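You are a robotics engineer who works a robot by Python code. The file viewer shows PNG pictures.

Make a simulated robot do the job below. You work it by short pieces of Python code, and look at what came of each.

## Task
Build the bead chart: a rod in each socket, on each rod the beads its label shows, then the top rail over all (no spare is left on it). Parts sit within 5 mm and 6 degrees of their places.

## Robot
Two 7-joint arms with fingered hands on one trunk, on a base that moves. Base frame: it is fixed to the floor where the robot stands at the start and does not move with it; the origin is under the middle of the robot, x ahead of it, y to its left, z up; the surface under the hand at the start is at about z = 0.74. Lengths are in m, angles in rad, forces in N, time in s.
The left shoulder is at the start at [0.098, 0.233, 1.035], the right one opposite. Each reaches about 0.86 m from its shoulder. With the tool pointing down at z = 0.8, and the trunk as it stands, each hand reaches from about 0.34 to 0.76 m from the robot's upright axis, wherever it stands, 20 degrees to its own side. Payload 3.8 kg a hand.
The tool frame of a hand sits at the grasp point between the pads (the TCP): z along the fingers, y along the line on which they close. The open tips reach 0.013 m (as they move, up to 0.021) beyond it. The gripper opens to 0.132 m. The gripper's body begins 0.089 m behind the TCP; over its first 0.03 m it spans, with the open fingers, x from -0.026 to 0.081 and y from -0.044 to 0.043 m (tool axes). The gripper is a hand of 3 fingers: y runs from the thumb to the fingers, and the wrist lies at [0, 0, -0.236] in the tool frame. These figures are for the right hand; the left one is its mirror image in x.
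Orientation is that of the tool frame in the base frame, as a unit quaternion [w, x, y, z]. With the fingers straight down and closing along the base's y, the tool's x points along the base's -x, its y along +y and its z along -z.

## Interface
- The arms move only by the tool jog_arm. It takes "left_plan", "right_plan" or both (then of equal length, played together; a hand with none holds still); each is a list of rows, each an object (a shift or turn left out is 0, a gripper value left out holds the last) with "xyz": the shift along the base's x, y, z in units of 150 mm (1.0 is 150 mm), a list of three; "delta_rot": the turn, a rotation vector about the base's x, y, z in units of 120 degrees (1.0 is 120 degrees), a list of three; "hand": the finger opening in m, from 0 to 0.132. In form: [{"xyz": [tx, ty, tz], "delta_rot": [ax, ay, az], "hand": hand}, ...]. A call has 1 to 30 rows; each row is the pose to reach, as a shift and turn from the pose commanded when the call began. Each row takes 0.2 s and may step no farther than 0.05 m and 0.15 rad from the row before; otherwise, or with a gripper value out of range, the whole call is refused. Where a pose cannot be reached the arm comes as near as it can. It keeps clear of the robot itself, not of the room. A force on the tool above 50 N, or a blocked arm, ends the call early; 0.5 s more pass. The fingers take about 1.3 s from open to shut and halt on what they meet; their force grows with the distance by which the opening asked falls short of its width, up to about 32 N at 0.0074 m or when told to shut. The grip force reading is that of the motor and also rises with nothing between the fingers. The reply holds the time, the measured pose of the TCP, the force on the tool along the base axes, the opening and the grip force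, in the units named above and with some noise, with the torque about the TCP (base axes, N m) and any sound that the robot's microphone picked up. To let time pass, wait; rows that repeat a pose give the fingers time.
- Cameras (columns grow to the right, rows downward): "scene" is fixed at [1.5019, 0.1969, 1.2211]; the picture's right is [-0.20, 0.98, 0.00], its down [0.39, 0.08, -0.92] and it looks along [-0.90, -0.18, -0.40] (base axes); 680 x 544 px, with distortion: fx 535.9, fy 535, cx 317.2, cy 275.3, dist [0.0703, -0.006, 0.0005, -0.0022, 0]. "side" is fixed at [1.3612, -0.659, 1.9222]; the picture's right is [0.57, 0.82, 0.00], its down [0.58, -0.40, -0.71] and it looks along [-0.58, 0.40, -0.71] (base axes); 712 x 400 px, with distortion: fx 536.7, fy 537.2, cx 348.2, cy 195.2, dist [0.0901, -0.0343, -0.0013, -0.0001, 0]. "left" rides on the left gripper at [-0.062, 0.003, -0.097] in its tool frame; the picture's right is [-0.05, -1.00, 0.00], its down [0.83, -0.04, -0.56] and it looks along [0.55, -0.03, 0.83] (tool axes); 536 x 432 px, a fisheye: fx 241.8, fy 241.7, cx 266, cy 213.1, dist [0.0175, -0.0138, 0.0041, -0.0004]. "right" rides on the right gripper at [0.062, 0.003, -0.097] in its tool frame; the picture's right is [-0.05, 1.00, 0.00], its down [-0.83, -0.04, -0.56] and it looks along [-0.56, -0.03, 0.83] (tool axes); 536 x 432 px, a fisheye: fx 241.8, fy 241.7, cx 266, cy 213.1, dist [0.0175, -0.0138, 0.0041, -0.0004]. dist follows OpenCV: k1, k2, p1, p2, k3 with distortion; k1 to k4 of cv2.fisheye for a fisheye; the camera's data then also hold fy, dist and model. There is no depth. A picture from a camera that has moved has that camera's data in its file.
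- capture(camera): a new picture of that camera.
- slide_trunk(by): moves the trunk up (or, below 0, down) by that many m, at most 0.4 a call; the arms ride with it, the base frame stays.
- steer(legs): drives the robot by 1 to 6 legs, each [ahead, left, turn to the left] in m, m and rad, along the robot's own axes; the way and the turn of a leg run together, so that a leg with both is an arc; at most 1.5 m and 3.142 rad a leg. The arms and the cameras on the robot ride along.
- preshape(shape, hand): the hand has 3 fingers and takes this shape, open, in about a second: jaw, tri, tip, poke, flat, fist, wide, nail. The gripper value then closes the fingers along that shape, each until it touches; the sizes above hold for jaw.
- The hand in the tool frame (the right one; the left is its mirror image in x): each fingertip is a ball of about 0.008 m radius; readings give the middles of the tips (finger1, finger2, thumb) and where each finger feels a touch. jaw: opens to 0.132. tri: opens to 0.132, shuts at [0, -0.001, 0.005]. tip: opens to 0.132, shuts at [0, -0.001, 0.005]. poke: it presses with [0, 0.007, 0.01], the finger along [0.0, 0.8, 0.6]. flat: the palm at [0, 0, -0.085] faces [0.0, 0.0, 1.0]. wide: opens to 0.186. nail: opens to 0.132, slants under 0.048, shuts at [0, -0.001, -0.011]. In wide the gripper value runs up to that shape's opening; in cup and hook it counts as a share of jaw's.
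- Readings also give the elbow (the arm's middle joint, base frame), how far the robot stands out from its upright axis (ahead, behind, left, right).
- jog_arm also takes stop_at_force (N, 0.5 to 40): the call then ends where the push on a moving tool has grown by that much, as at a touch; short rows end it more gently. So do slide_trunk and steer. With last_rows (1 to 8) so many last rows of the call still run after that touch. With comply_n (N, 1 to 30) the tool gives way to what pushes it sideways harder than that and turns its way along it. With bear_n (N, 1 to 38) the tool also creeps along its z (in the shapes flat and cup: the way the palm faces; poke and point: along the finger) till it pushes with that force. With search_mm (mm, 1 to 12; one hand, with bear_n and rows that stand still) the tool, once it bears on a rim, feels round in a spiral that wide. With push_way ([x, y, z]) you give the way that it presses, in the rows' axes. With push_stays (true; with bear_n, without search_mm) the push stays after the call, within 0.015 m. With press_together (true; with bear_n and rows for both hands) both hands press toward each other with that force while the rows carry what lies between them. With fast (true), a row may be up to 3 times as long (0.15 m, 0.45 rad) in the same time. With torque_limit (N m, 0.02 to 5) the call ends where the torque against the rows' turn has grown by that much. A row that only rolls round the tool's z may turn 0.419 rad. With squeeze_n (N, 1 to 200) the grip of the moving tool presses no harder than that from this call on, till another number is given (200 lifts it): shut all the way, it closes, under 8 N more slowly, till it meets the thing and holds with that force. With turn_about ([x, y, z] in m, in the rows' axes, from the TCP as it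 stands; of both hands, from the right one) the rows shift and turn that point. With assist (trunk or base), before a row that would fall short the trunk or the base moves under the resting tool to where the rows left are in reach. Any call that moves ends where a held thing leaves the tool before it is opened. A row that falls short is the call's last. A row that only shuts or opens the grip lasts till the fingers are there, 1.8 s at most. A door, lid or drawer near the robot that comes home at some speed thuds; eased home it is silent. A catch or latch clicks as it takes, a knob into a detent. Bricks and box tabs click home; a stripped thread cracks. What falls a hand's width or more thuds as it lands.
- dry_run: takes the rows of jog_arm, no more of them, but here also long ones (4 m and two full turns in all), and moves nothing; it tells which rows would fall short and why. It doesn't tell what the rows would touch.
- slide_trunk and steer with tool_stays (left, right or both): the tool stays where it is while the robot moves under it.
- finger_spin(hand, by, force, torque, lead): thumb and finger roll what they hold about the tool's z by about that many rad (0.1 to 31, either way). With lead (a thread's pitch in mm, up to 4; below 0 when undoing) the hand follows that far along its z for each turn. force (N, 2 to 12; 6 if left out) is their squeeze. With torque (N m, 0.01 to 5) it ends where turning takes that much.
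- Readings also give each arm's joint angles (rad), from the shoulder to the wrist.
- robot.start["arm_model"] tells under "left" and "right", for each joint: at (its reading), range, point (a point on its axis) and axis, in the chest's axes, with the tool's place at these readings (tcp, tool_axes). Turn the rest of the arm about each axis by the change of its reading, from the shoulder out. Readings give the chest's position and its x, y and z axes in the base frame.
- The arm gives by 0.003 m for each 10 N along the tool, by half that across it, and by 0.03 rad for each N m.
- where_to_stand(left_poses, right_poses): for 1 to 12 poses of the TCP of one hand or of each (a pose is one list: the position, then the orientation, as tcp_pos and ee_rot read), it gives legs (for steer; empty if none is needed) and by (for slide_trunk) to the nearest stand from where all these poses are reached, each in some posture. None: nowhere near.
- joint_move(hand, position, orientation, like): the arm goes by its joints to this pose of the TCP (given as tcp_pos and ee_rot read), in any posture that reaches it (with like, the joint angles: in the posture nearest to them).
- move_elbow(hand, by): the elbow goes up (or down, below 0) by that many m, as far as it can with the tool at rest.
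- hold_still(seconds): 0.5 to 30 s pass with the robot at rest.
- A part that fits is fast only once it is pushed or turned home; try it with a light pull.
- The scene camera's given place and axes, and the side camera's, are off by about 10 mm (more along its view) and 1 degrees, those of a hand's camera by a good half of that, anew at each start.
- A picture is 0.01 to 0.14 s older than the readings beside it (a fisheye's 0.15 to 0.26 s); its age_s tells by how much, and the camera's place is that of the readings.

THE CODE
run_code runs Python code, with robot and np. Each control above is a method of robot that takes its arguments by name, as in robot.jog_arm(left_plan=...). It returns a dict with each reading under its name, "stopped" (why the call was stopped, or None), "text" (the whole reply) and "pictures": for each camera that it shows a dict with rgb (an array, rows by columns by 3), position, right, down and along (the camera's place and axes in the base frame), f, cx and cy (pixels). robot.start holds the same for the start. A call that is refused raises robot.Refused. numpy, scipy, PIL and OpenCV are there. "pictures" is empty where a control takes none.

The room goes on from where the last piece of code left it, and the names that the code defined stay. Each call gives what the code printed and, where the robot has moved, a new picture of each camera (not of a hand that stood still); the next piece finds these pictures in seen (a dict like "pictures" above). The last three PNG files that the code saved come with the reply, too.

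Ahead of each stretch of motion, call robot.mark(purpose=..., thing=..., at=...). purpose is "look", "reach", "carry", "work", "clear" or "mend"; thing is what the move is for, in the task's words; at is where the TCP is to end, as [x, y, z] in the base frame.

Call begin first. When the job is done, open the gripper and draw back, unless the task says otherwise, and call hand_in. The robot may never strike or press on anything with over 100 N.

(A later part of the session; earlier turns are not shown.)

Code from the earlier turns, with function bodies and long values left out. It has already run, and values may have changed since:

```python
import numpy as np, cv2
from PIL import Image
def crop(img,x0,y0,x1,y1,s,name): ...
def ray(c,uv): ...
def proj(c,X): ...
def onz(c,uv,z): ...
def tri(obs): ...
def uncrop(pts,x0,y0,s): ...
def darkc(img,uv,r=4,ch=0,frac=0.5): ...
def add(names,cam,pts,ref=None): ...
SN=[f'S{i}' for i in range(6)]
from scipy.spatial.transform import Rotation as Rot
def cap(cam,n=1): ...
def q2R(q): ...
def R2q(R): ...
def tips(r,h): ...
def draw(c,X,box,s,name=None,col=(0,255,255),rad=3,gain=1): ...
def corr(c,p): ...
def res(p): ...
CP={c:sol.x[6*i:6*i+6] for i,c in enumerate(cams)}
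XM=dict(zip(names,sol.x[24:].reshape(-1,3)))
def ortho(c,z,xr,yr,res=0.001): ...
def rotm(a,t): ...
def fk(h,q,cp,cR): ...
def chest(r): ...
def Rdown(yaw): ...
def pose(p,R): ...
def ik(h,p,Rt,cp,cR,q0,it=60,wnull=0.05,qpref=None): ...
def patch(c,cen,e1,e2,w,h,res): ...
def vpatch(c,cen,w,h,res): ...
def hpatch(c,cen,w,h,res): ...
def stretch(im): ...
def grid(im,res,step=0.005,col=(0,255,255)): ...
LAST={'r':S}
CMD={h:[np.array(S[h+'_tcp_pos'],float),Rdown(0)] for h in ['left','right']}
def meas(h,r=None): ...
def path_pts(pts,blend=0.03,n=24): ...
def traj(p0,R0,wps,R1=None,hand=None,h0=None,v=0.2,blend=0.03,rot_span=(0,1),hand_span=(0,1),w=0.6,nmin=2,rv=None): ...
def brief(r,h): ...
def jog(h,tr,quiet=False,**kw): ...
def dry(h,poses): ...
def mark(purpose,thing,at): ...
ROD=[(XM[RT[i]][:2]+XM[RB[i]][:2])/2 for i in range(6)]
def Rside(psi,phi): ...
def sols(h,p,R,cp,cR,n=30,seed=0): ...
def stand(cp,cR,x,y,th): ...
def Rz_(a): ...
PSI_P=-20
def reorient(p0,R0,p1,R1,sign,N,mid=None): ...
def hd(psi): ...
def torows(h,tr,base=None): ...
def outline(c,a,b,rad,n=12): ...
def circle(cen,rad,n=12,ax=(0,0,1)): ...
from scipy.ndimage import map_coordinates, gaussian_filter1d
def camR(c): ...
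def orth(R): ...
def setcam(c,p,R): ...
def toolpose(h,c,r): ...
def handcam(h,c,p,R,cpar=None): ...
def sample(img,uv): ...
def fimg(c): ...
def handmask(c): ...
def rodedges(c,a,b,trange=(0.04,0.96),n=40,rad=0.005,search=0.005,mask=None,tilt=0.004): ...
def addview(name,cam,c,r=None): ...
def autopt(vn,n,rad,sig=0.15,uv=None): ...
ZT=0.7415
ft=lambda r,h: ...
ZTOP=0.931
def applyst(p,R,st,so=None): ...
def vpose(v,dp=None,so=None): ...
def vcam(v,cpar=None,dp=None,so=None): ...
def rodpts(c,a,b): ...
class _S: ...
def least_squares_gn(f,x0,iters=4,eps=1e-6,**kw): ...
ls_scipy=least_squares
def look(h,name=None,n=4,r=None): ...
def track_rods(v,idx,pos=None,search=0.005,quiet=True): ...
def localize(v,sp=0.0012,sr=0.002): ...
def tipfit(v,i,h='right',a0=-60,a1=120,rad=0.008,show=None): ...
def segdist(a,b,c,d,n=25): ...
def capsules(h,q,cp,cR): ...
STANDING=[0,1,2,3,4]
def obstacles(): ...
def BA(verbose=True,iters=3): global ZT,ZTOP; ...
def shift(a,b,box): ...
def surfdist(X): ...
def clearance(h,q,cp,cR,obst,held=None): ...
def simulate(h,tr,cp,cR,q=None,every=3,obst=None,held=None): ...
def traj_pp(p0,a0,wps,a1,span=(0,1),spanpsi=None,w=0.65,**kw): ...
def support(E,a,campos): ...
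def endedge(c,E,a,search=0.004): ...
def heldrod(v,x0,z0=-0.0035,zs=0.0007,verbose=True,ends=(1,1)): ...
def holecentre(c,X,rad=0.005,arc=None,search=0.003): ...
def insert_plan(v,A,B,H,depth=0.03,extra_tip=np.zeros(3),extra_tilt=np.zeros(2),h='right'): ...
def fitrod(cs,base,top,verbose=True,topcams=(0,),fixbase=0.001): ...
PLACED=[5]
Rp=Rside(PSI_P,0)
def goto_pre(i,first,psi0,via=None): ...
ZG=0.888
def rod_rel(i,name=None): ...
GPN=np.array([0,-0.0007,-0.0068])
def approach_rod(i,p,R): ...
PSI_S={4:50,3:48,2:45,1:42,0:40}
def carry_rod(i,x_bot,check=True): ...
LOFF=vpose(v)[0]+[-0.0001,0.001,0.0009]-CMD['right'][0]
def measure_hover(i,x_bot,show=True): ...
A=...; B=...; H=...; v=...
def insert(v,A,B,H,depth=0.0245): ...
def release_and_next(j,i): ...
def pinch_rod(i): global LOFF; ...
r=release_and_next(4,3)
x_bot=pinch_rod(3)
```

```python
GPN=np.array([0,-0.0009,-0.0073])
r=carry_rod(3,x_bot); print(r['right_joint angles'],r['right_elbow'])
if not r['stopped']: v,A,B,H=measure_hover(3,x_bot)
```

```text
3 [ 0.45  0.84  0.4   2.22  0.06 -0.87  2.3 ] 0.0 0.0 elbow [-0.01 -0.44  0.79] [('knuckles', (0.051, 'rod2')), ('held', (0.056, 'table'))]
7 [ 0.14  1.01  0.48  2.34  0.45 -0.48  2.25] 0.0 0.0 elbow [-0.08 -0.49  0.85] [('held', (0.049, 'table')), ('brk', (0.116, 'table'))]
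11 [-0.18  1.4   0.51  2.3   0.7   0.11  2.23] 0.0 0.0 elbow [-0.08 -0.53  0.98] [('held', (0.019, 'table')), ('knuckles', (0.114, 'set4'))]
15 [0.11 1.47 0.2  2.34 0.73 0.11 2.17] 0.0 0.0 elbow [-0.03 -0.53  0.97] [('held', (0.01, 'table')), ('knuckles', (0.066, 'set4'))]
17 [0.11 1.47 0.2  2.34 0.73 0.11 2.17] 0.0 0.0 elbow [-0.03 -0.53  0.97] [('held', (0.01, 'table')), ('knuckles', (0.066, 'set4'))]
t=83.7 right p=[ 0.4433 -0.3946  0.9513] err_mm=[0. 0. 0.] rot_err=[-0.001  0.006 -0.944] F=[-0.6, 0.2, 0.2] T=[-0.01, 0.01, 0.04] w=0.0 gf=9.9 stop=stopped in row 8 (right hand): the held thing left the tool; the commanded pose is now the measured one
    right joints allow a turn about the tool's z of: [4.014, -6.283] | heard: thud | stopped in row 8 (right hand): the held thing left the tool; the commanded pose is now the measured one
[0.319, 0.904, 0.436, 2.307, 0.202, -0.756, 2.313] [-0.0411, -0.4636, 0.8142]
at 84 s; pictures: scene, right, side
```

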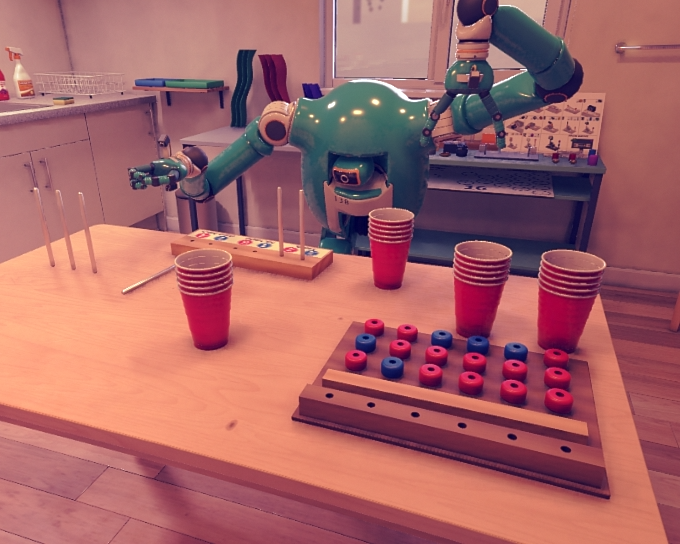

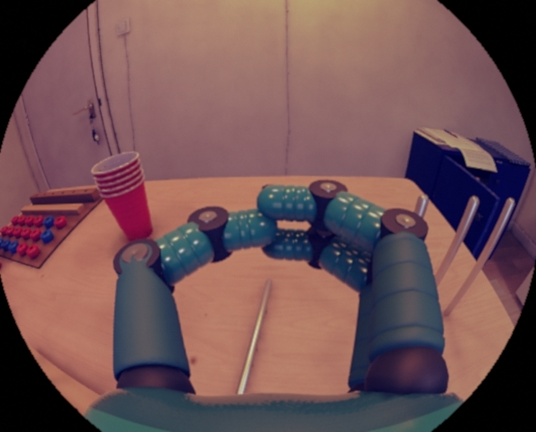

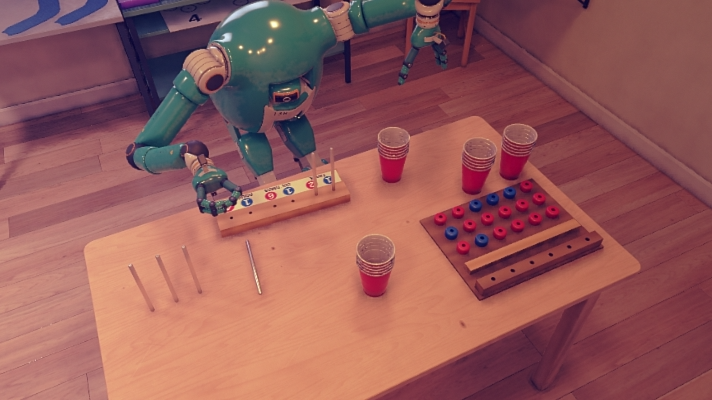

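```python
CMD['right']=[meas('right')[0],None]
zc=meas('right')[1][:,2]; psi_now=np.degrees(np.arctan2(zc[1],zc[0])); CMD['right'][1]=Rside(psi_now,0); print(psi_now,Rot.from_matrix(meas('right')[1]@CMD['right'][1].T).as_rotvec())
sd_=corr(cap('side',6),CP['side']); print(onz(sd_,[(248,242),(260,292)],ZT+0.005))
ZG=0.872; LOFF=np.array([0,0.0004,0.0006])
p0,R0=CMD['right']; i=2
pre=np.array([*ROD[i],ZG])-0.026*hd(PSI_P)-LOFF
mark('reach','rod',pre+0.037*hd(PSI_P))
tr=traj_pp(p0,(psi_now,0),[pre-0.03*hd(PSI_P)+[0,0.02,0.01],pre],(PSI_P,0),spanpsi=(0,0.8),v=0.15,blend=0.03); tr=[(p,R,0.022) for p,R,g in tr]; tr+=[tr[-1]]*2
cp,cR=chest(LAST['r']); simulate('right',tr+[(pre+0.037*hd(PSI_P),Rp,None)],cp,cR,every=3)
r=jog('right',tr); print(r['right_joint angles'],r['right_elbow'],r['right_fingertips'])
v,p,R=rod_rel(2)
cp,cR=chest(r); simulate('right',[(pre+0.037*hd(PSI_P),Rp,None)],cp,cR)
```

```text
-6.080765218000108 [ 0.0017  0.0056 -0.    ]
[[ 0.4001 -0.3444  0.7454]
 [ 0.5677 -0.3969  0.7454]]
2 [ 0.27  0.78  0.46  2.25  0.08 -0.7   2.3 ] 0.0 0.0 elbow [-0.07 -0.44  0.79] [('knuckles', (0.069, 'rod2')), ('fore', (0.084, 'table'))]
5 [ 0.3   0.71  0.48  2.06 -0.02 -0.58  2.3 ] 0.0 0.0 elbow [-0.06 -0.42  0.77] [('knuckles', (0.041, 'rod2')), ('fore', (0.056, 'table'))]
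8 [ 0.32  0.72  0.47  2.02 -0.02 -0.56  2.3 ] 0.0 0.0 elbow [-0.06 -0.42  0.77] [('knuckles', (0.033, 'rod2')), ('fore', (0.053, 'table'))]
9 [ 0.42  0.76  0.43  1.89 -0.01 -0.53  2.29] 0.0 0.0 elbow [-0.02 -0.43  0.78] [('knuckles', (-0.004, 'rod2')), ('fore', (0.043, 'table'))]
t=86.4 right p=[ 0.4514 -0.5161  0.8694] err_mm=[ 2.7 -2.7 -2. ] rot_err=[0.001 0.007 0.002] F=[-0.4, -0.4, -0.5] T=[0.02, 0.04, 0.0] w=0.0212 gf=0.0 stop=None
    left_mean force: [-0.02, 0.02, -0.02] | right_mean force: [0.32, 0.08, -0.12] | right joints allow a turn about the tool's z of: [3.665, -6.283]
[0.323, 0.721, 0.476, 2.012, 0.003, -0.557, 2.276] [-0.0537, -0.4255, 0.7723] [[0.0118, 0.0192, -0.0107], [-0.0122, 0.0189, -0.0106], [0.0004, -0.0199, -0.0128]]
loc dp [ 0.1  0.2 -0.   0.3 -0.  -0. ] cost 1.0 sd [0.4 0.2 0.4 1.5 1.8 2. ]
rod in tool [ 0.2 -1.7 23.1] rods seen {1: 10, 2: 34} width 9.65
0 [ 0.42  0.76  0.44  1.89 -0.   -0.53  2.27] 0.0 0.0 elbow [-0.02 -0.43  0.78] [('knuckles', (-0.004, 'rod2')), ('fore', (0.043, 'table'))]
at 86 s; pictures: scene, right, side
```

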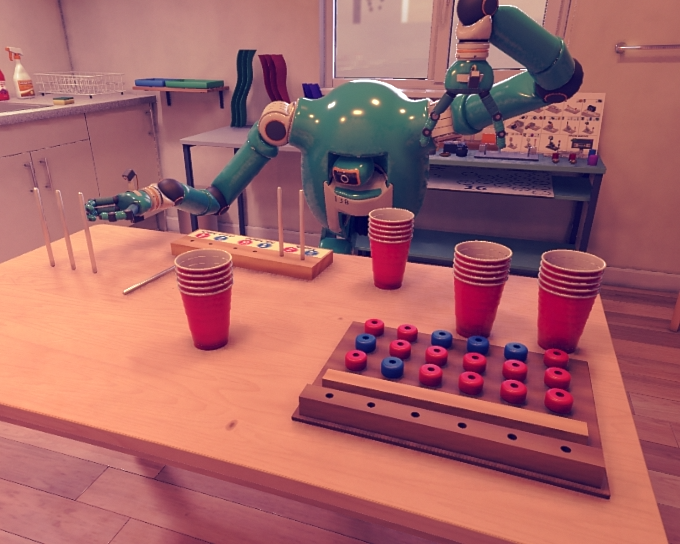

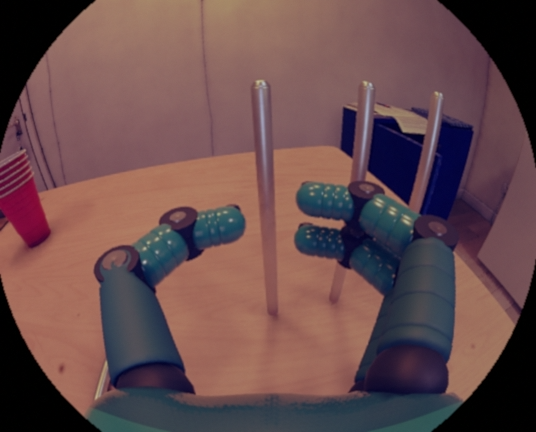

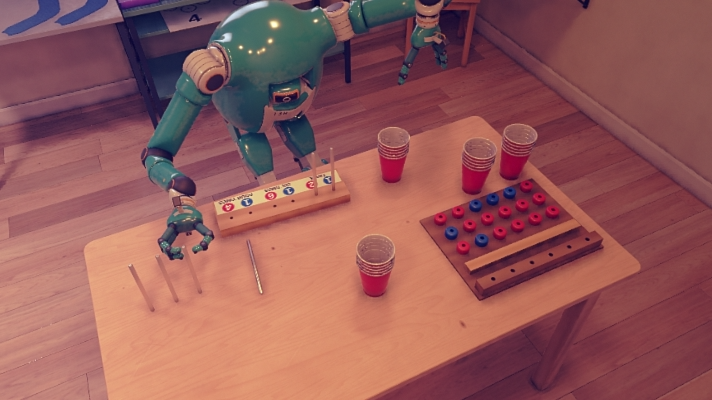

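```python
PSI_P=-25; Rp=Rside(PSI_P,0)
GPN=np.array([0,-0.0008,-0.0108])
def approach_rod(i,p,R):
    p0,R0=CMD['right']; dR=Rp@R.T; d=np.r_[ROD[i]-(p+Rp@GPN)[:2],0]
    lat=R[:,1]*(d@R[:,1]); lat[2]=0
    tr=traj(p0,R0,[p0+lat+(d-lat)*0.4,p0+d],dR@R0,v=0.06,blend=0.01,rot_span=(0,0.7)); tr+=[tr[-1]]*2
    return jog('right',tr)
r=approach_rod(2,p,R); vpre,p,R=rod_rel(2); LOFF=p-CMD['right'][0]; print(r['right_fingertips'],Rot.from_matrix(R@Rp.T).as_rotvec())
c=vcam(vpre)
draw(c,np.vstack([rodpts(c,[*ROD[i],ZT],[*ROD[i],ZTOP]) for i in STANDING]),(170,60,500,370),3.6,'a.png',gain=1.5,rad=2,col=(0,0,255))
```

```text
t=87.7 right p=[ 0.4812 -0.5248  0.8709] err_mm=[ 0.7  0.2 -0.5] rot_err=[0.005 0.006 0.002] F=[0.1, 0.6, 0.0] T=[-0.01, 0.0, 0.02] w=0.0212 gf=0.1 stop=None
    left_mean force: [-0.26, -0.3, -0.13] | right_mean force: [0.48, 0.15, -0.37] | right joints allow a turn about the tool's z of: [3.665, -6.283]
loc dp [-0.3 -0.1 -1.4 -0.5  0.1 -0. ] cost 2.6 sd [0.4 0.2 0.3 1.4 1.9 2. ]
rod in tool [-0.   0.  -8.2] rods seen {1: 13, 2: 35} width 9.76
[[0.0118, 0.0192, -0.0107], [-0.0122, 0.0189, -0.0106], [0.0004, -0.0199, -0.0128]] [ 0.0034 -0.0003 -0.0001]
at 88 s; pictures: scene, right, side, a.png
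```

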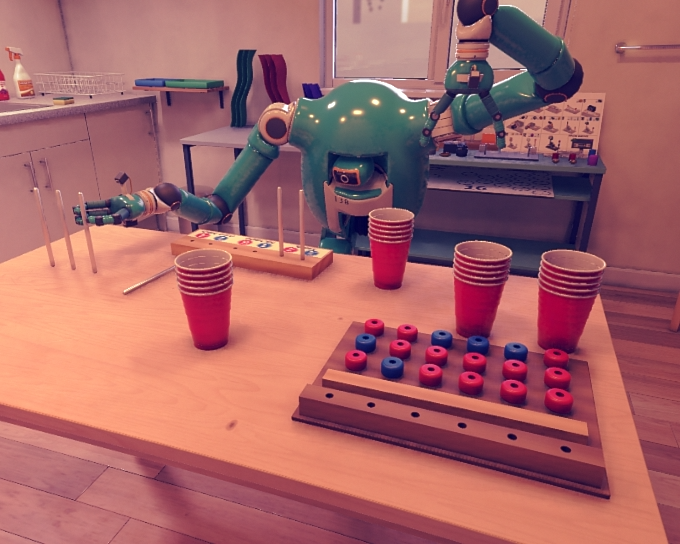

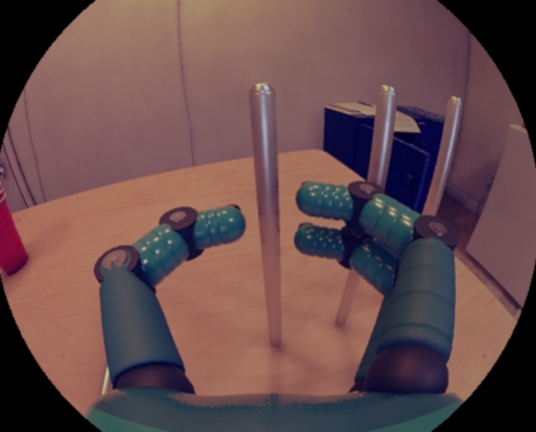

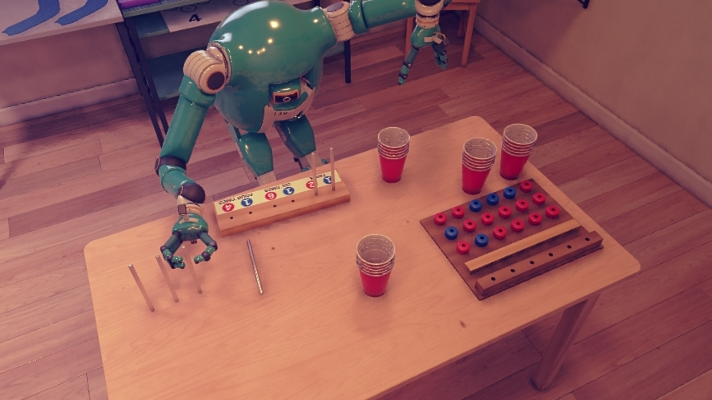

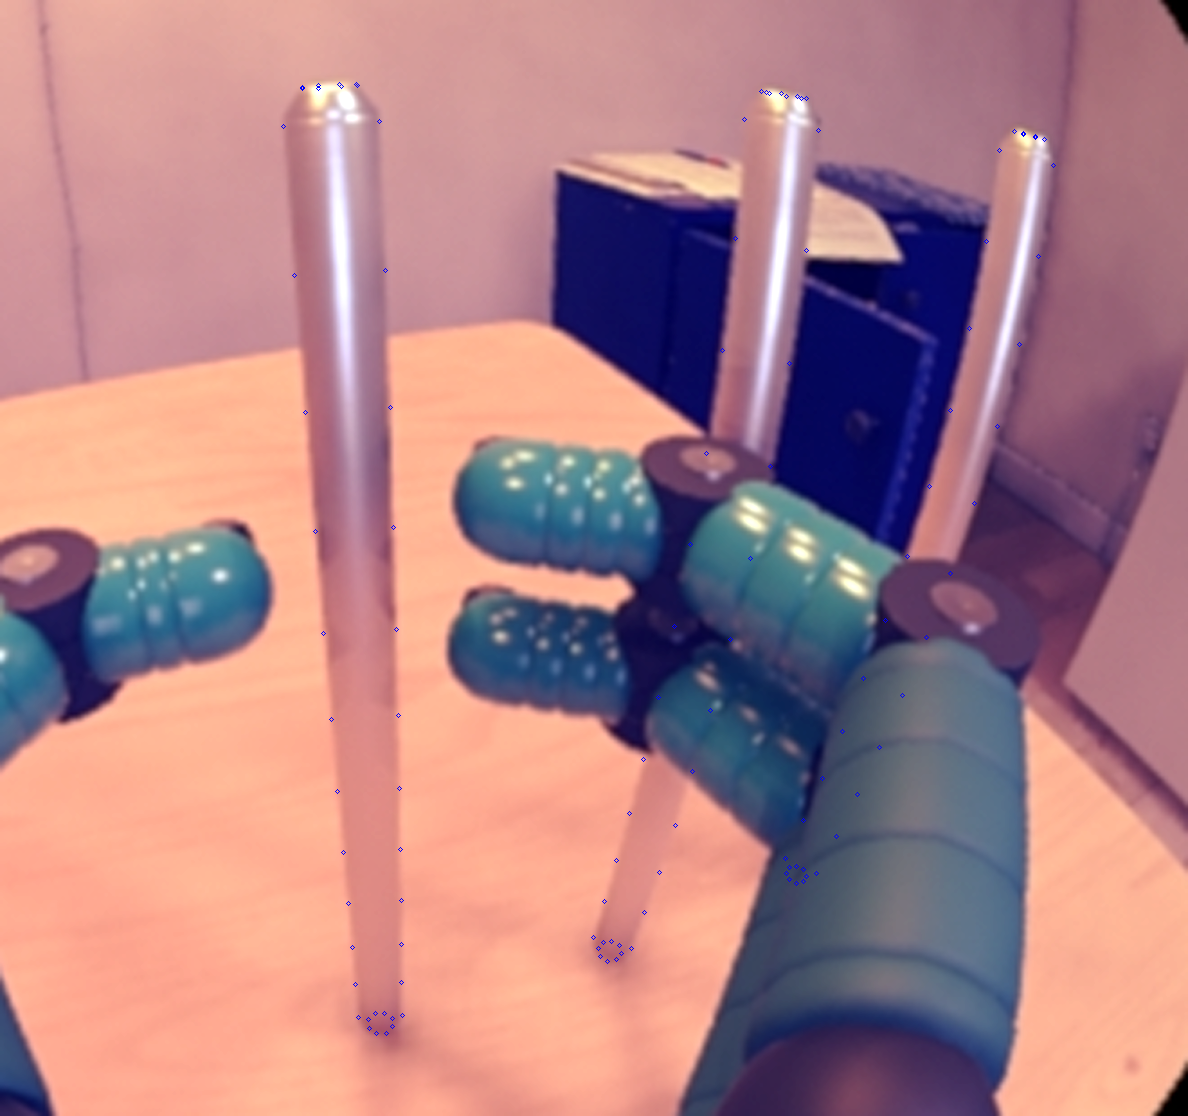

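```python
def nudge(h,d,n=1,settle=2,**kw):
    p0,R0=CMD[h]; return jog(h,[(p0+np.array(d)*(k+1)/n,R0,None) for k in range(n)]+[(p0+np.array(d),R0,None)]*settle,**kw)
r=nudge('right',np.r_[ROD[2]-(p+R@GPN)[:2],0]); vpre,p,R=rod_rel(2); LOFF=p-CMD['right'][0]
```

```text
t=88.4 right p=[ 0.4816 -0.5275  0.8704] err_mm=[-0.9 -0.7 -1. ] rot_err=[0.006 0.006 0.001] F=[0.0, 0.8, 0.1] T=[0.01, 0.0, 0.03] w=0.0212 gf=0.1 stop=None
    left_mean force: [-0.62, -0.38, 0.14] | right_mean force: [-0.12, -0.01, -0.18] | right joints allow a turn about the tool's z of: [3.665, -6.283]
loc dp [ 0.4  0.4  0.2  1.  -0.5 -0. ] cost 3.5 sd [0.4 0.2 0.3 1.4 1.9 2. ]
rod in tool [-0.  -1.7 -9.9] rods seen {1: 14, 2: 35} width 9.79
at 88 s; pictures: scene, right, side
```

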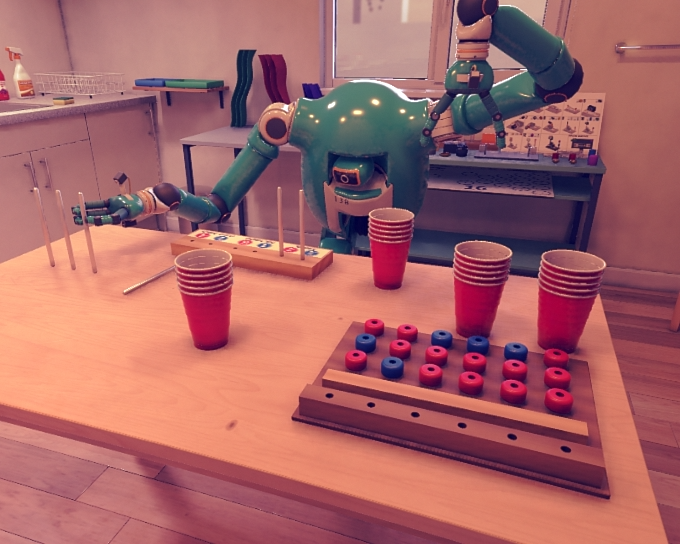

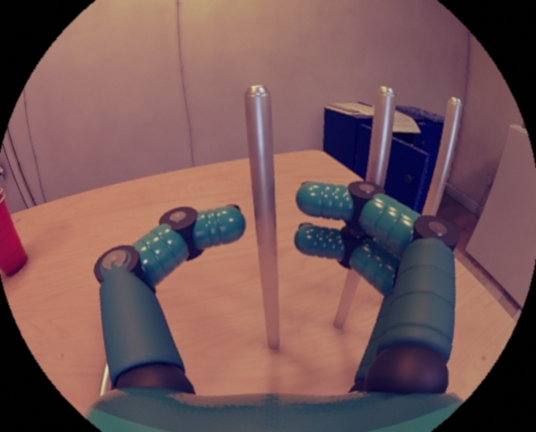

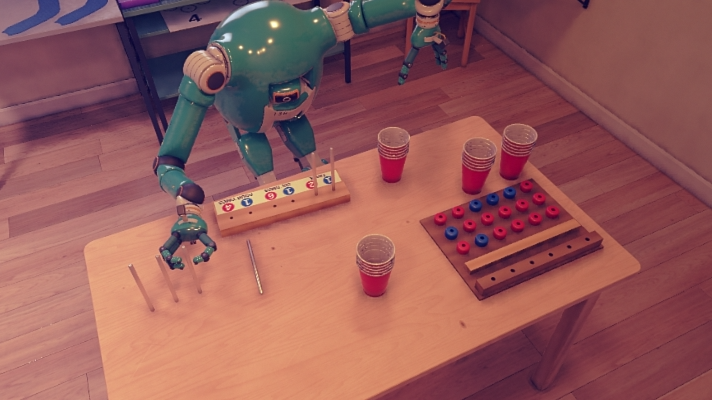

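```python
p0,R0=CMD['right']; x_bot=ZT-p[2]
r=jog('right',[(p0,R0,0.0)]*2,squeeze_n=5); print(r['right_fingertips'])
va=look('right',n=4)
r=robot.hold_still(seconds=1.0); LAST['r']=r; brief(r,'right'); print(r['right_fingertips'])
vb=look('right',n=4)
def rodwidth(v,A,B,tr):
    cc=handcam('right',v['c'],np.zeros(3),np.eye(3)); e=rodedges(cc,A,B,n=30,trange=tr,mask=handmask(cc),search=0.004); return np.round(np.median(e[:,3])*1000,2),np.round(np.median(e[:,4])*1000,2)
A0_,B0_=np.array([x_bot,-0.001,-0.0099]),np.array([x_bot+0.19,-0.001,-0.0099])
for x in (vpre,va,vb): print(rodwidth(x,A0_,B0_,(0.8,0.96)),rodwidth(x,A0_,B0_,(0.05,0.4)))
print('top',shift(va,vb,(240,78,280,110)),'thumb',shift(va,vb,(225,200,255,245)))
Image.fromarray(np.hstack([draw(vcam(x),None,(220,70,320,360),3.6,gain=1.6) for x in (vpre,va,vb)])).save('a.png')
```

```text
t=90.0 right p=[ 0.4816 -0.5275  0.8707] err_mm=[-0.9 -0.7 -0.7] rot_err=[0.004 0.006 0.001] F=[-0.4, -0.2, -0.6] T=[0.0, -0.01, -0.01] w=0.0059 gf=5.0 stop=None
    left_mean force: [0.29, -0.02, -0.18] | right_mean force: [0.1, 0.03, -0.01] | right_touch: [[0.0116, 0.0037, -0.0108], [-0.0107, 0.0038, -0.0103], [0.0002, -0.005, -0.011]] | right joints allow a turn about the tool's z of: [3.665, -6.283]
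[[0.0124, 0.0101, -0.0115], [-0.0125, 0.0096, -0.0095], [0.0003, -0.0131, -0.0118]]
t=91.0 right p=[ 0.4816 -0.5275  0.8707] err_mm=[-0.9 -0.7 -0.7] rot_err=[0.006 0.006 0.001] F=[0.4, 0.1, -0.3] T=[0.01, 0.03, 0.0] w=0.0058 gf=5.5 stop=None
    left_mean force: [0.11, 0.02, -0.17] | right_mean force: [0.23, 0.16, 0.08] | right_touch: [[0.0118, 0.0047, -0.0098], [-0.0107, 0.0046, -0.0098], [0.0012, -0.0056, -0.0103]]
[[0.0124, 0.0101, -0.0115], [-0.0125, 0.0096, -0.0095], [0.0003, -0.0131, -0.0118]]
(np.float64(9.73), np.float64(0.7)) (np.float64(9.79), np.float64(0.27))
(np.float64(9.93), np.float64(-0.41)) (np.float64(9.9), np.float64(0.31))
(np.float64(9.81), np.float64(-0.3)) (np.float64(9.91), np.float64(0.33))
top (array([-0.3 , -0.06]), 0.996) thumb (array([ 0.05, -0.18]), 0.997)
at 91 s; pictures: scene, right, side, a.png
```

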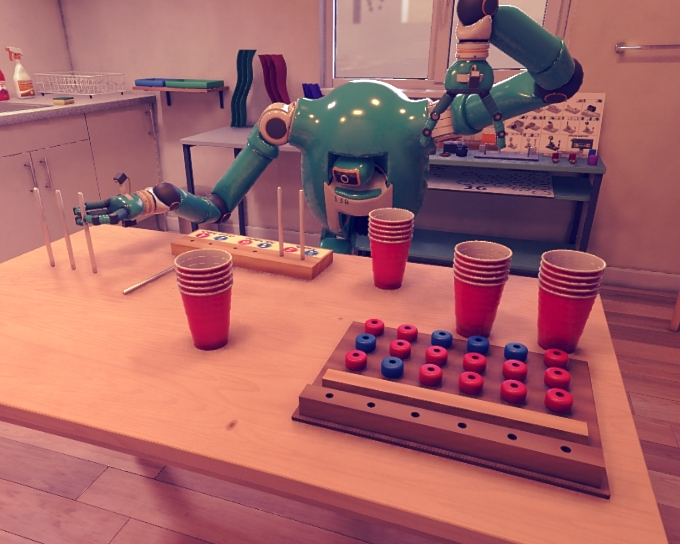

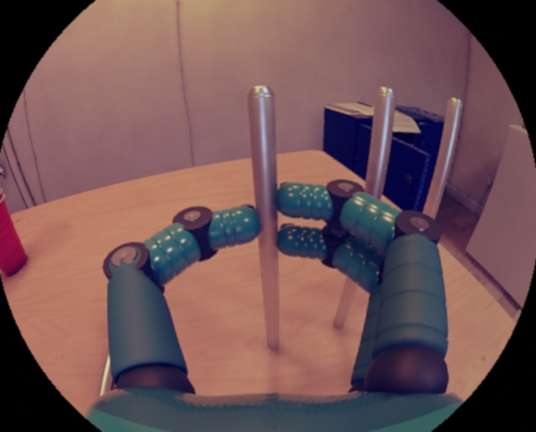

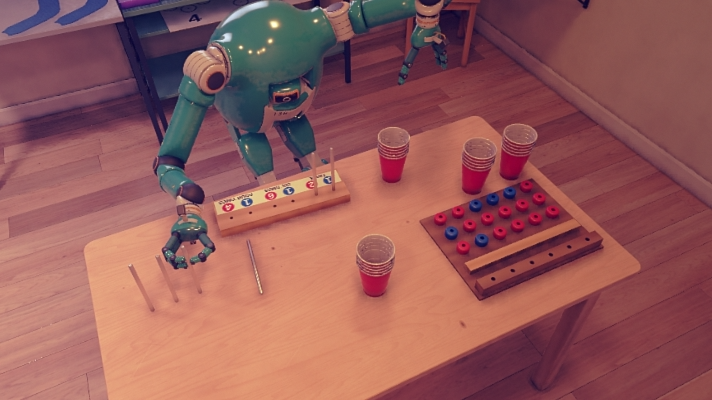

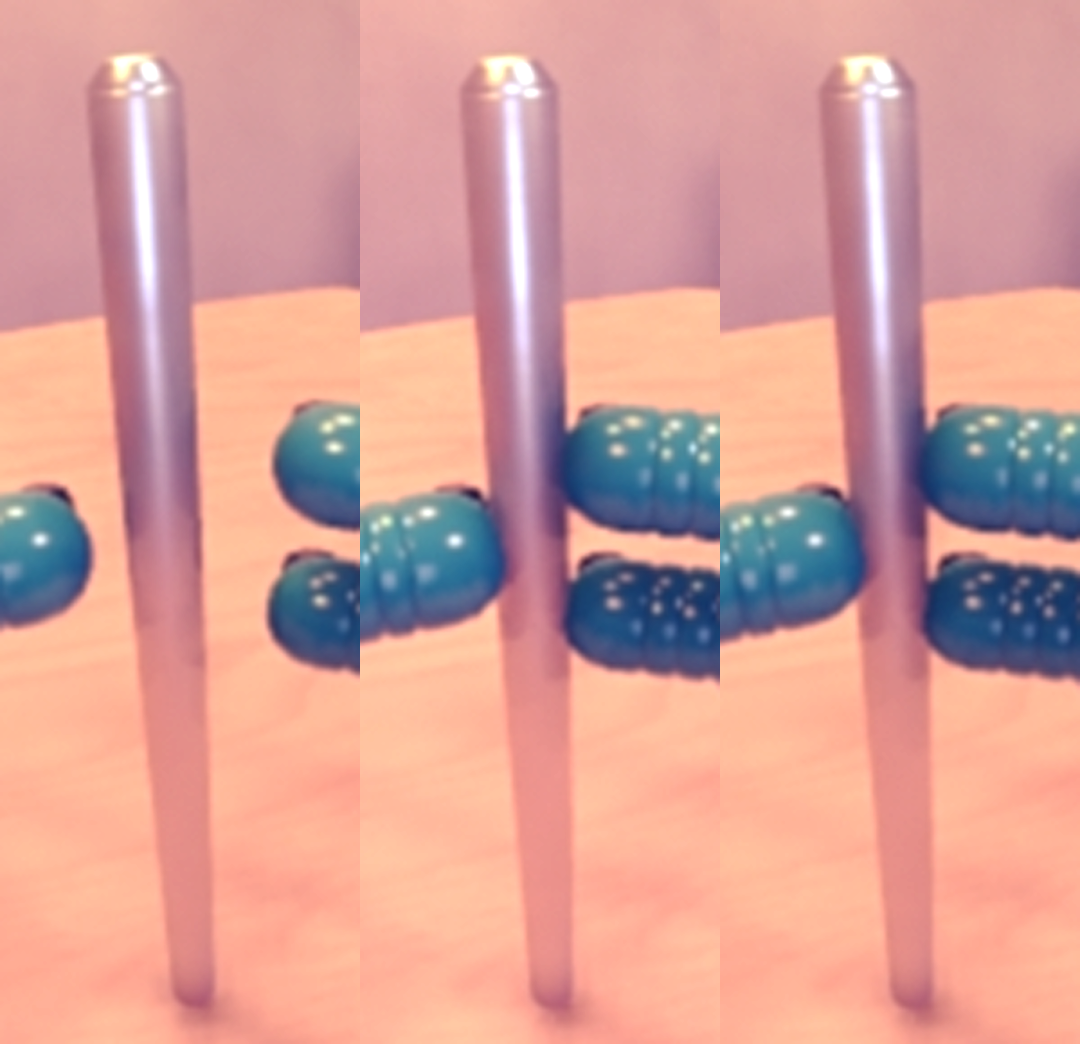

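```python
from scipy.ndimage import map_coordinates as mc
def scale_between(v1,v2,rows=(100,150),uc=263,hw=20):
    A=v1['c']['rgb'].astype(float); B=v2['c']['rgb'].astype(float)
    vs,us=np.mgrid[rows[0]:rows[1],uc-hw:uc+hw+1].astype(float); Av=A[rows[0]:rows[1],uc-hw:uc+hw+1]
    def f(x):
        uu=uc+(us-uc)*(1+x[0])+x[1]+x[2]*(vs-vs.mean())
        Bv=np.stack([mc(B[...,k],[vs,uu],order=3) for k in range(3)],-1)
        return np.concatenate([(Bv[...,k]*x[3+k]-Av[...,k]).ravel() for k in range(3)])
    s=ls_scipy(f,[0,0,0,1,1,1],x_scale=[0.01,0.3,0.01,0.01,0.01,0.01],loss='soft_l1',f_scale=3); return np.round(-s.x[0]*92,2)
print('outward mm near top: pre->a',scale_between(vpre,va),'a->b',scale_between(va,vb))
```

```text
outward mm near top: pre->a 0.38 a->b -0.17
at 91 s; pictures: none, as the robot has not moved
```

```python
def carry_rod(i,j,x_bot,zr=-0.0103):
    p0,R0=CMD['right']; ps=PSI_S[j]; s=XM[SN[j]]
    tgt=s+[0,0,0.019-x_bot]-zr*hd(ps)-LOFF
    mark('carry','rod',tgt-[0,0,0.043])
    up=p0+[-0.015,0.008,0]; up[2]=tgt[2]+0.012
    wps=[p0+[0,0,0.012],up,tgt-0.04*hd(ps)+[0.02,0,0.008],tgt]
    tr=traj_pp(p0,(PSI_P,0),wps,(ps,0),spanpsi=(0.12,0.95),v=0.115,w=0.5,blend=[0.006,0.05,0.04]); tr+=[tr[-1]]*2
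    if i in STANDING: STANDING.remove(i)
    assert len(tr)<=30,len(tr)
    return jog('right',tr)
def measure_hover(i,x_bot,z0=-0.0103,show=True):
    v=look('right',n=6); t=LAST['r'].get('right_touch'); 
    zt=np.mean([x[2] for x in t if x is not None and not isinstance(x,str)])
    if zt>-0.006: z0=-0.0045; print('in the notch')
    A,B=heldrod(v,x_bot,z0=z0); c=vcam(v); p,R=vpose(v)
    H,rr,n,sd=holecentre(c,XM[SN[i]]); Aw,Bw=p+R@A,p+R@B
    print('hole',H,round(rr*1000,2),n,round(sd,2),'tip-hole',np.round((Aw-H)*1000,1),'tilt',np.round(np.degrees((Bw-Aw)[:2]/0.19),2))
    u=proj(c,H)[0].astype(int); a=draw(c,np.r_[rodpts(c,Aw,Bw),circle(H,rr,16)],(u[0]-22,u[1]-32,u[0]+22,u[1]+12),12,gain=1.5,rad=2,col=(0,0,255))
    u=proj(c,Bw)[0].astype(int); b=draw(c,rodpts(c,Aw,Bw),(u[0]-22,u[1]-14,u[0]+22,u[1]+30),12,gain=1.3,rad=2,col=(0,0,255))
    Image.fromarray(np.hstack([a,b])).save('a.png')
    return v,A,B,H
r=carry_rod(2,3,x_bot); print(r['right_joint angles'],r['right_elbow'],r['right_fingertips'],repr(r.get('right_touch')))
if not r['stopped']: v,A,B,H=measure_hover(3,x_bot)
```

```text
t=95.7 right p=[ 0.3692 -0.1643  0.9229] err_mm=[ 1.2 -0.6 -1.6] rot_err=[-0.002  0.002 -0.   ] F=[-0.7, -0.2, 0.1] T=[0.03, 0.01, 0.02] w=0.0055 gf=5.2 stop=None
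    left_mean force: [-0.17, -0.15, -0.01] | right_mean force: [0.09, 0.11, -0.17] | right_touch: [[0.0103, 0.0029, -0.0107], [-0.0122, 0.0025, -0.0108], [0.0006, -0.0067, -0.0096]] | right joints allow a turn about the tool's z of: [1.396, -6.283]
[0.19, 1.433, 0.086, 2.311, 0.62, 0.11, 2.222] [-0.0176, -0.5289, 0.9595] [[0.0124, 0.0101, -0.0115], [-0.0117, 0.0096, -0.0102], [-0.0005, -0.0138, -0.0125]] [[0.0103, 0.0029, -0.0107], [-0.0122, 0.0025, -0.0108], [0.0006, -0.0067, -0.0096]]
held: bottom [-130.8   -0.1  -12.1] top [59.2 -1.4 -9.7] tilt deg [-0.38  0.75] n 30 w 9.6 cost 16.9 edge 59.8 27.6
hole [ 0.3609 -0.1736  0.7745] 4.74 36 0.04 tip-hole [-0.1 -0.1 18.5] tilt [0.36 0.97]
at 96 s; pictures: scene, right, side, a.png
```

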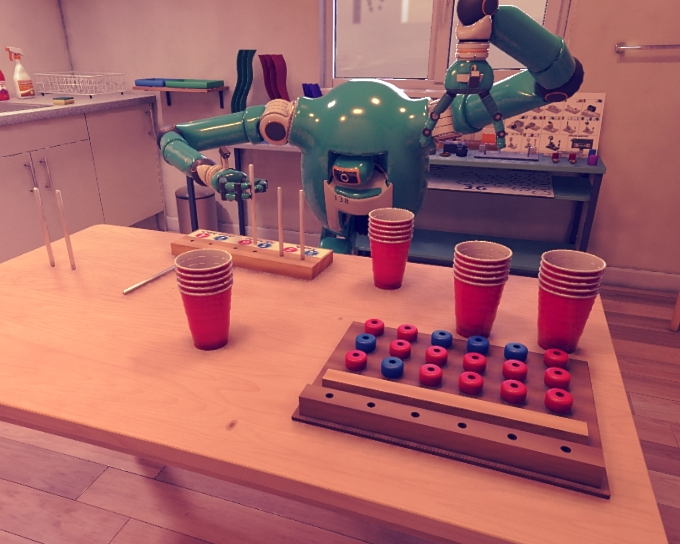

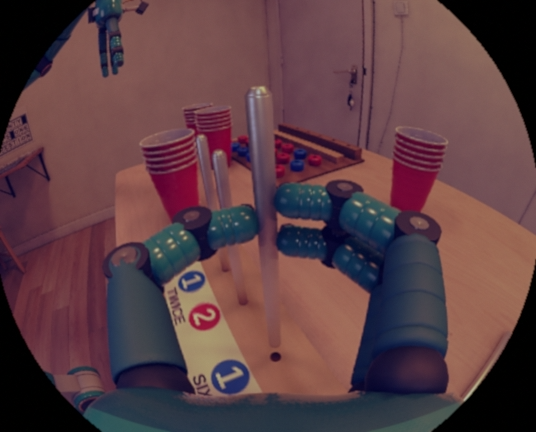

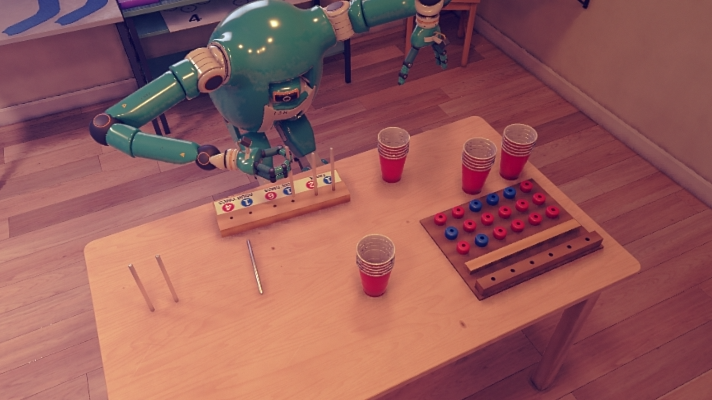

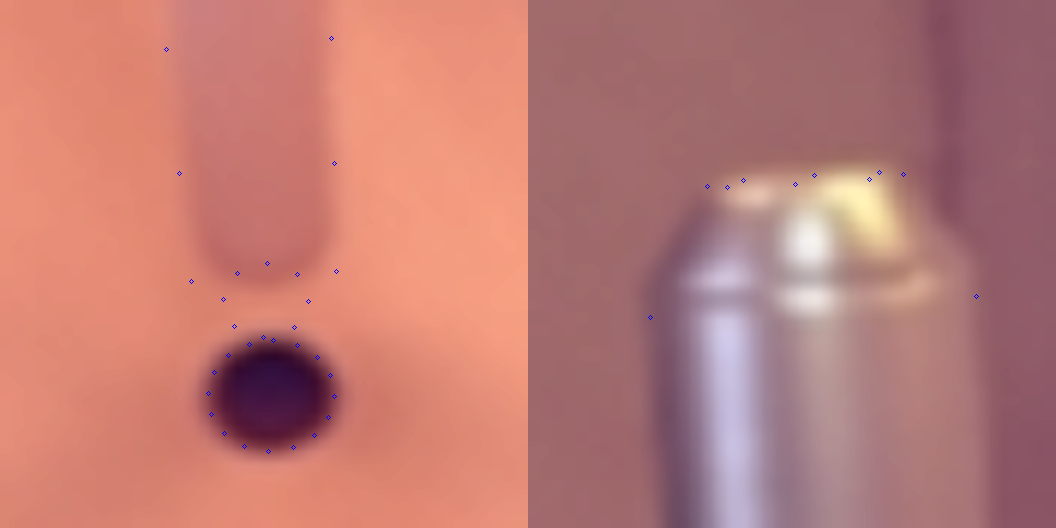

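```python
def endedge(c,E,a,search=0.004):
    X,e,d=support(E,a,c['position']); s=np.cross(d,e); o=np.arange(-search,search,0.00005)
    pr=np.mean([sample(fimg(c),proj(c,X+o[:,None]*e+s*k)) for k in (-0.001,0,0.001)],0)
    px=np.linalg.norm(proj(c,X+e*0.001)-proj(c,X))/20
    g=np.linalg.norm(gaussian_filter1d(pr,0.6/px,axis=0,order=1),axis=1)/px
    loc=[i for i in range(1,len(o)-1) if g[i]>=g[i-1] and g[i]>g[i+1]]
    if a@d>0.6:    # the far, low end: first clear edge from inside the rod
        pk=[i for i in loc if g[i]>5]
        if not pk: return None,0
        m=pk[0]
    else:
        pk=[i for i in loc if g[i]>0.45*g.max()]
        if not pk: return None,0
        m=max(pk,key=lambda i:g[i]*np.exp(-0.5*(o[i]/(0.8*search))**2))
    return proj(c,X+o[m]*e)[0],g[m]
import inspect
def heldrod(v,x0,z0=-0.0035,zs=0.0007,verbose=True):
    cc=handcam(v['cam'],v['c'],np.zeros(3),np.eye(3)); m=handmask(cc)
    def AB(x):
        a=np.array([1,x[3],x[4]]); a/=np.linalg.norm(a); o=np.array([0,x[1],x[2]]); return o+a*x[0],o+a*(x[0]+0.19),a
    x=np.array([x0,0,z0,0,0.]); ga=gb=0
    for it in range(3):
        A,B,a=AB(x); sr=0.004 if it==0 else 0.0015
        e=rodedges(cc,A,B,n=60,trange=(0.03,0.97),mask=m,search=sr,tilt=0.008 if it==0 else 0.002)
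        D=ray(cc,e[:,:2]); ua=ub=None
        if it>0:
            ub,gb=endedge(cc,B,a,0.004 if it==1 else 0.0015); ua,ga=endedge(cc,A,-a,0.007 if it==1 else 0.002)
        def f(x):
            A,B,a=AB(x); n=np.cross(a,A-cc['position']); n/=np.linalg.norm(n)
            r=[(D@n)*cc['f']/(0.05*np.sqrt(len(D))),[(x[2]-z0)/zs,x[4]/0.03,(x[0]-x0)/0.005]]
            for uu,E,ax,sg in ((ua,A,-a,0.3),(ub,B,a,0.4)):
                if uu is not None:
                    X,e_,d=support(E,ax,cc['position']); dd=ray(cc,uu)[0]; r.append([((dd-(X-cc['position'])/np.linalg.norm(X-cc['position']))@e_)*cc['f']/sg])
            return np.concatenate(r)
        s=least_squares_gn(f,x); x=s.x
    A,B,a=AB(x)
    if verbose: print('held: bottom',np.round(A*1000,1),'top',np.round(B*1000,1),'tilt deg',np.round(np.degrees(x[3:]),2),'n',len(e),'w',np.round(np.median(e[:,3])*1000,2),'cost',round(2*s.cost,1),'edge',round(ga,1),round(gb,1))
    v['ends']=(ua,ub)
    return A,B
heldrod(vb,x_bot,z0=-0.0099)
v,A,B,H=measure_hover(3,x_bot,z0=-0.0099)
```

```text
held: bottom [-130.6   -1.6  -10.3] top [59.4 -0.5 -9.7] tilt deg [0.31 0.16] n 39 w 9.86 cost 3.0 edge 7.8 27.5
held: bottom [-130.8   -0.4   -7.8] top [ 59.2  -1.4 -10.8] tilt deg [-0.29 -0.9 ] n 38 w 9.86 cost 18.8 edge 10.8 27.8
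hole [ 0.3609 -0.1736  0.7745] 4.74 36 0.04 tip-hole [ 2.6  3.3 18.5] tilt [-0.68 -0.32]
at 96 s; pictures: a.png
```

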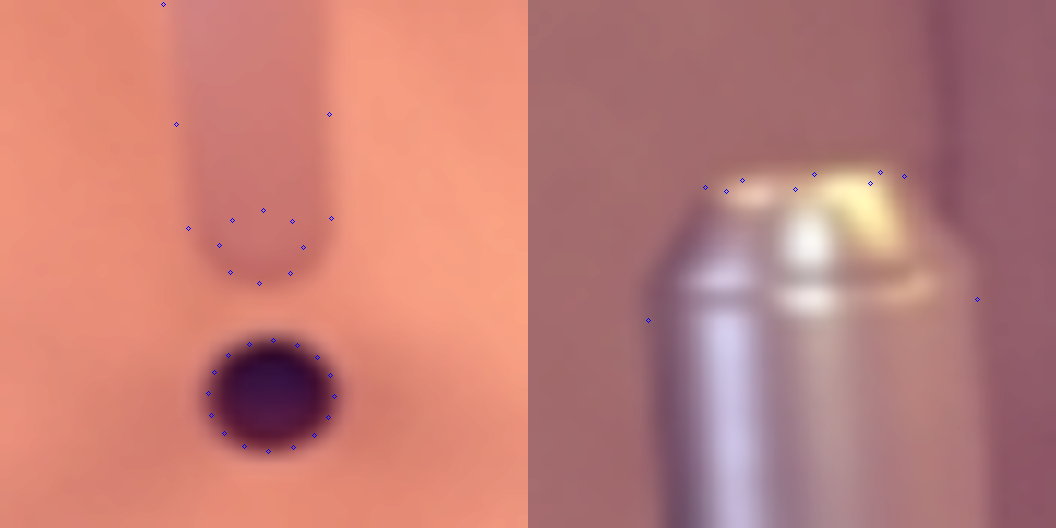

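```python
def insert(v,A,B,H,depth=0.0245):
    p,R=vpose(v); Aw,Bw=p+R@A,p+R@B; ax=(Bw-Aw)/np.linalg.norm(Bw-Aw); pc,Rc=CMD['right']; lever=Aw-p; hgt=Aw[2]-H[2]
    zs=np.linspace(hgt,-depth,10)[1:]; tr=[]
    for k,z in enumerate(zs):
        f=min(1,(k+1)/2); tip=np.r_[Aw[:2]+(H[:2]-Aw[:2])*f,H[2]+z]; d=Rot.from_rotvec(np.cross(ax,[0,0,1])*f).as_matrix()
        tr.append((pc+(tip-d@lever)-p,d@Rc,None))
    r=jog('right',tr,stop_at_force=2.0)
    dep=v['p'][2]-r['right_tcp_pos'][2]-hgt
    v2=look('right',n=3); sh=None
    cc=handcam('right',v2['c'],np.zeros(3),np.eye(3)); ub,g=endedge(cc,B,(B-A)/0.19,0.004); sh=None if ub is None else ub-v['ends'][1]
    print('depth',round(dep,4),'top moved px',sh,'fingertips',r['right_fingertips'])
    return r,dep,sh
r,dep,sh=insert(v,A,B,H)
```

```text
t=98.0 right p=[ 0.3666 -0.1675  0.8804] err_mm=[-0.4 -1.2 -1. ] rot_err=[-0.005  0.002  0.006] F=[-0.3, -0.2, -0.2] T=[0.03, -0.02, 0.0] w=0.0056 gf=5.3 stop=None
    right_touch: [[0.0111, 0.0028, -0.0118], [-0.0123, 0.0038, -0.0103], [-0.0001, -0.0065, -0.0102]] | right joints allow a turn about the tool's z of: [1.396, -6.283]
depth 0.0249 top moved px [0.0545 0.3804] fingertips [[0.0124, 0.0101, -0.0115], [-0.0117, 0.0096, -0.0102], [0.0, -0.0121, -0.0123]]
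at 98 s; pictures: scene, right, side
```

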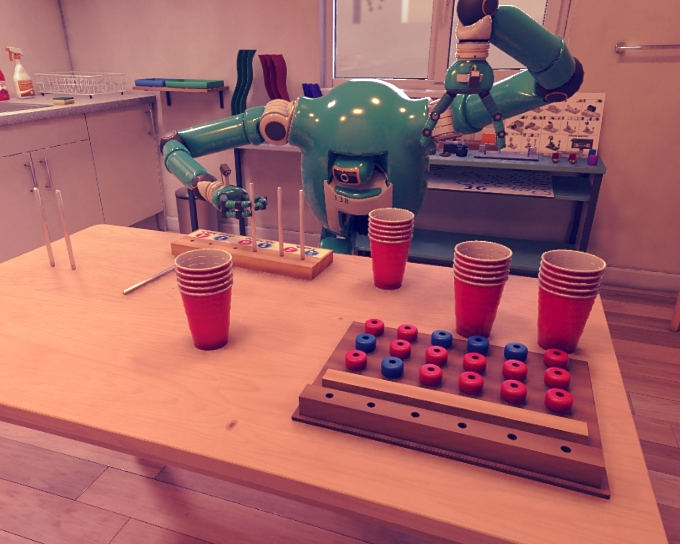

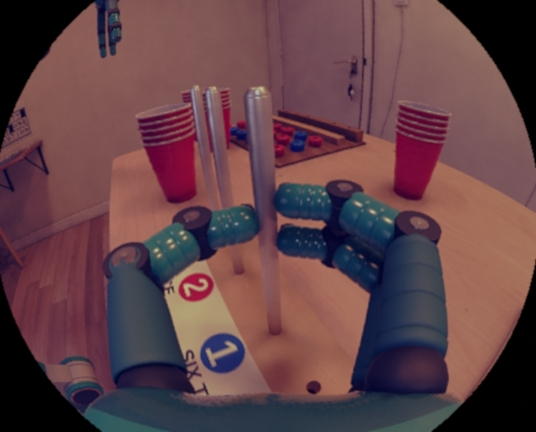

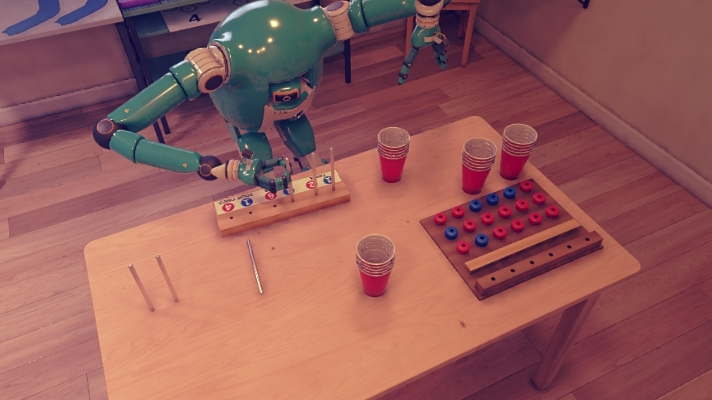

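```python
def release_and_next(j,i):
    p0,R0=CMD['right']; ps=PSI_S[j]; PLACED.append(j)
    mark('clear','rod',p0-0.03*hd(ps))
    jog('right',[(p0,R0,0.022)],quiet=True)
    g=np.array([*ROD[i],ZG])-Rp@GPN-LOFF
    mark('reach','rod',g)
    pre=g-0.03*hd(PSI_P)
    wps=[p0-0.038*hd(ps),pre-0.04*hd(PSI_P)+[0,0.005,0.002],pre]
    tr=traj_pp(p0,(ps,0),wps,(PSI_P,0),spanpsi=(0.15,0.86),v=0.18,blend=[0.015,0.03]); 
    # run on slowly through the last 3 cm
    tr=tr[:-1]+[(pre+(g-pre)*f,Rp,None) for f in (0.15,0.5,0.8,1,1,1)]
    tr=[(p,R,0.022) for p,R,_ in tr]
    cp,cR=chest(LAST['r']); simulate('right',tr,cp,cR,every=5)
    return jog('right',tr)
def pinch_rod(i):
    global LOFF
    for k in range(3):
        v,p,R=rod_rel(i); t=R.T@(np.array([*ROD[i],p[2]])-p); LOFF=p-CMD['right'][0]
        if abs(t[1]-GPN[1])<0.0016 and -0.0116<t[2]<-0.0096: break
        if k==2 or np.abs(t-GPN).max()>0.005: print('NOT CENTRED'); return None,None
        nudge('right',np.r_[ROD[i]-(p+R@GPN)[:2],0])
    p0,R0=CMD['right']; xb=ZT-p[2]
    r=jog('right',[(p0,R0,0.0)]*2,squeeze_n=5); print(r['right_fingertips'])
    v2=look('right',n=3); heldrod(v2,xb,z0=t[2]); print('moved outward',scale_between(v,v2))
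    return xb,t[2]
LOFF=np.array([0,0.0003,-0.0003])
r=release_and_next(3,1); print(r['right_joint angles'],r['right_elbow'])
x_bot,zr=pinch_rod(1)
```

```text
4 [-0.2   1.4   0.29  2.17  0.58  0.37  2.19] 0.0 0.0 elbow [-0.08 -0.53  0.98] [('brk', (0.047, 'table')), ('wrist', (0.057, 'table'))]
9 [-0.07  0.87  0.48  2.24  0.55 -0.18  2.01] 0.0 0.0 elbow [-0.15 -0.46  0.85] [('brk', (0.048, 'table')), ('wrist', (0.059, 'table'))]
14 [ 0.3   0.5   0.62  2.16  0.15 -0.61  1.97] 0.0 0.0 elbow [-0.08 -0.37  0.74] [('fore', (0.064, 'table')), ('wrist', (0.073, 'table'))]
19 [ 0.45  0.64  0.61  1.85  0.17 -0.52  1.96] 0.0 0.0 elbow [-0.02 -0.4   0.76] [('knuckles', (0.011, 'rod1')), ('fore', (0.039, 'table'))]
23 [ 0.49  0.66  0.6   1.79  0.18 -0.5   1.96] 0.0 0.0 elbow [-0.01 -0.41  0.76] [('knuckles', (-0.004, 'rod1')), ('fore', (0.035, 'table'))]
t=104.2 right p=[ 0.4729 -0.5857  0.8717] err_mm=[ 0.2  0.8 -0.6] rot_err=[0.003 0.008 0.007] F=[0.5, 0.5, 0.0] T=[-0.03, -0.01, -0.02] w=0.0207 gf=0.1 stop=None
    left_mean force: [-0.02, 0.04, -0.2] | right_mean force: [-0.06, -0.41, -0.34] | right joints allow a turn about the tool's z of: [3.84, -6.283]
[0.473, 0.691, 0.592, 1.796, 0.182, -0.508, 1.993] [-0.0097, -0.4127, 0.764]
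loc dp [-0.8  0.8 -1.7  0.8 -0.2 -0.3] cost 6.5 sd [0.4 0.2 0.3 1.4 1.9 2. ]
rod in tool [ -0.1  -1.  -10.2] rods seen {0: 15, 1: 35} width 9.73
t=105.7 right p=[ 0.4728 -0.5856  0.8713] err_mm=[ 0.1  0.9 -1. ] rot_err=[0.005 0.008 0.006] F=[0.0, 0.2, -0.6] T=[0.0, 0.01, 0.03] w=0.0061 gf=5.4 stop=None
    left_mean force: [-0.03, -0.07, -0.09] | right_mean force: [-0.13, -0.29, 0.21] | right_touch: [[0.0121, 0.0037, -0.0111], [-0.0105, 0.0043, -0.0106], [-0.0002, -0.005, -0.011]] | right joints allow a turn about the tool's z of: [3.84, -6.283]
[[0.0116, 0.01, -0.0106], [-0.0123, 0.0106, -0.0107], [0.0001, -0.013, -0.0119]]
held: bottom [-131.2   -1.4   -9.4] top [ 58.8  -0.2 -10.5] tilt deg [ 0.35 -0.35] n 38 w 9.87 cost 3.2 edge 11.6 25.7
moved outward -1.99
at 106 s; pictures: scene, right, side
```

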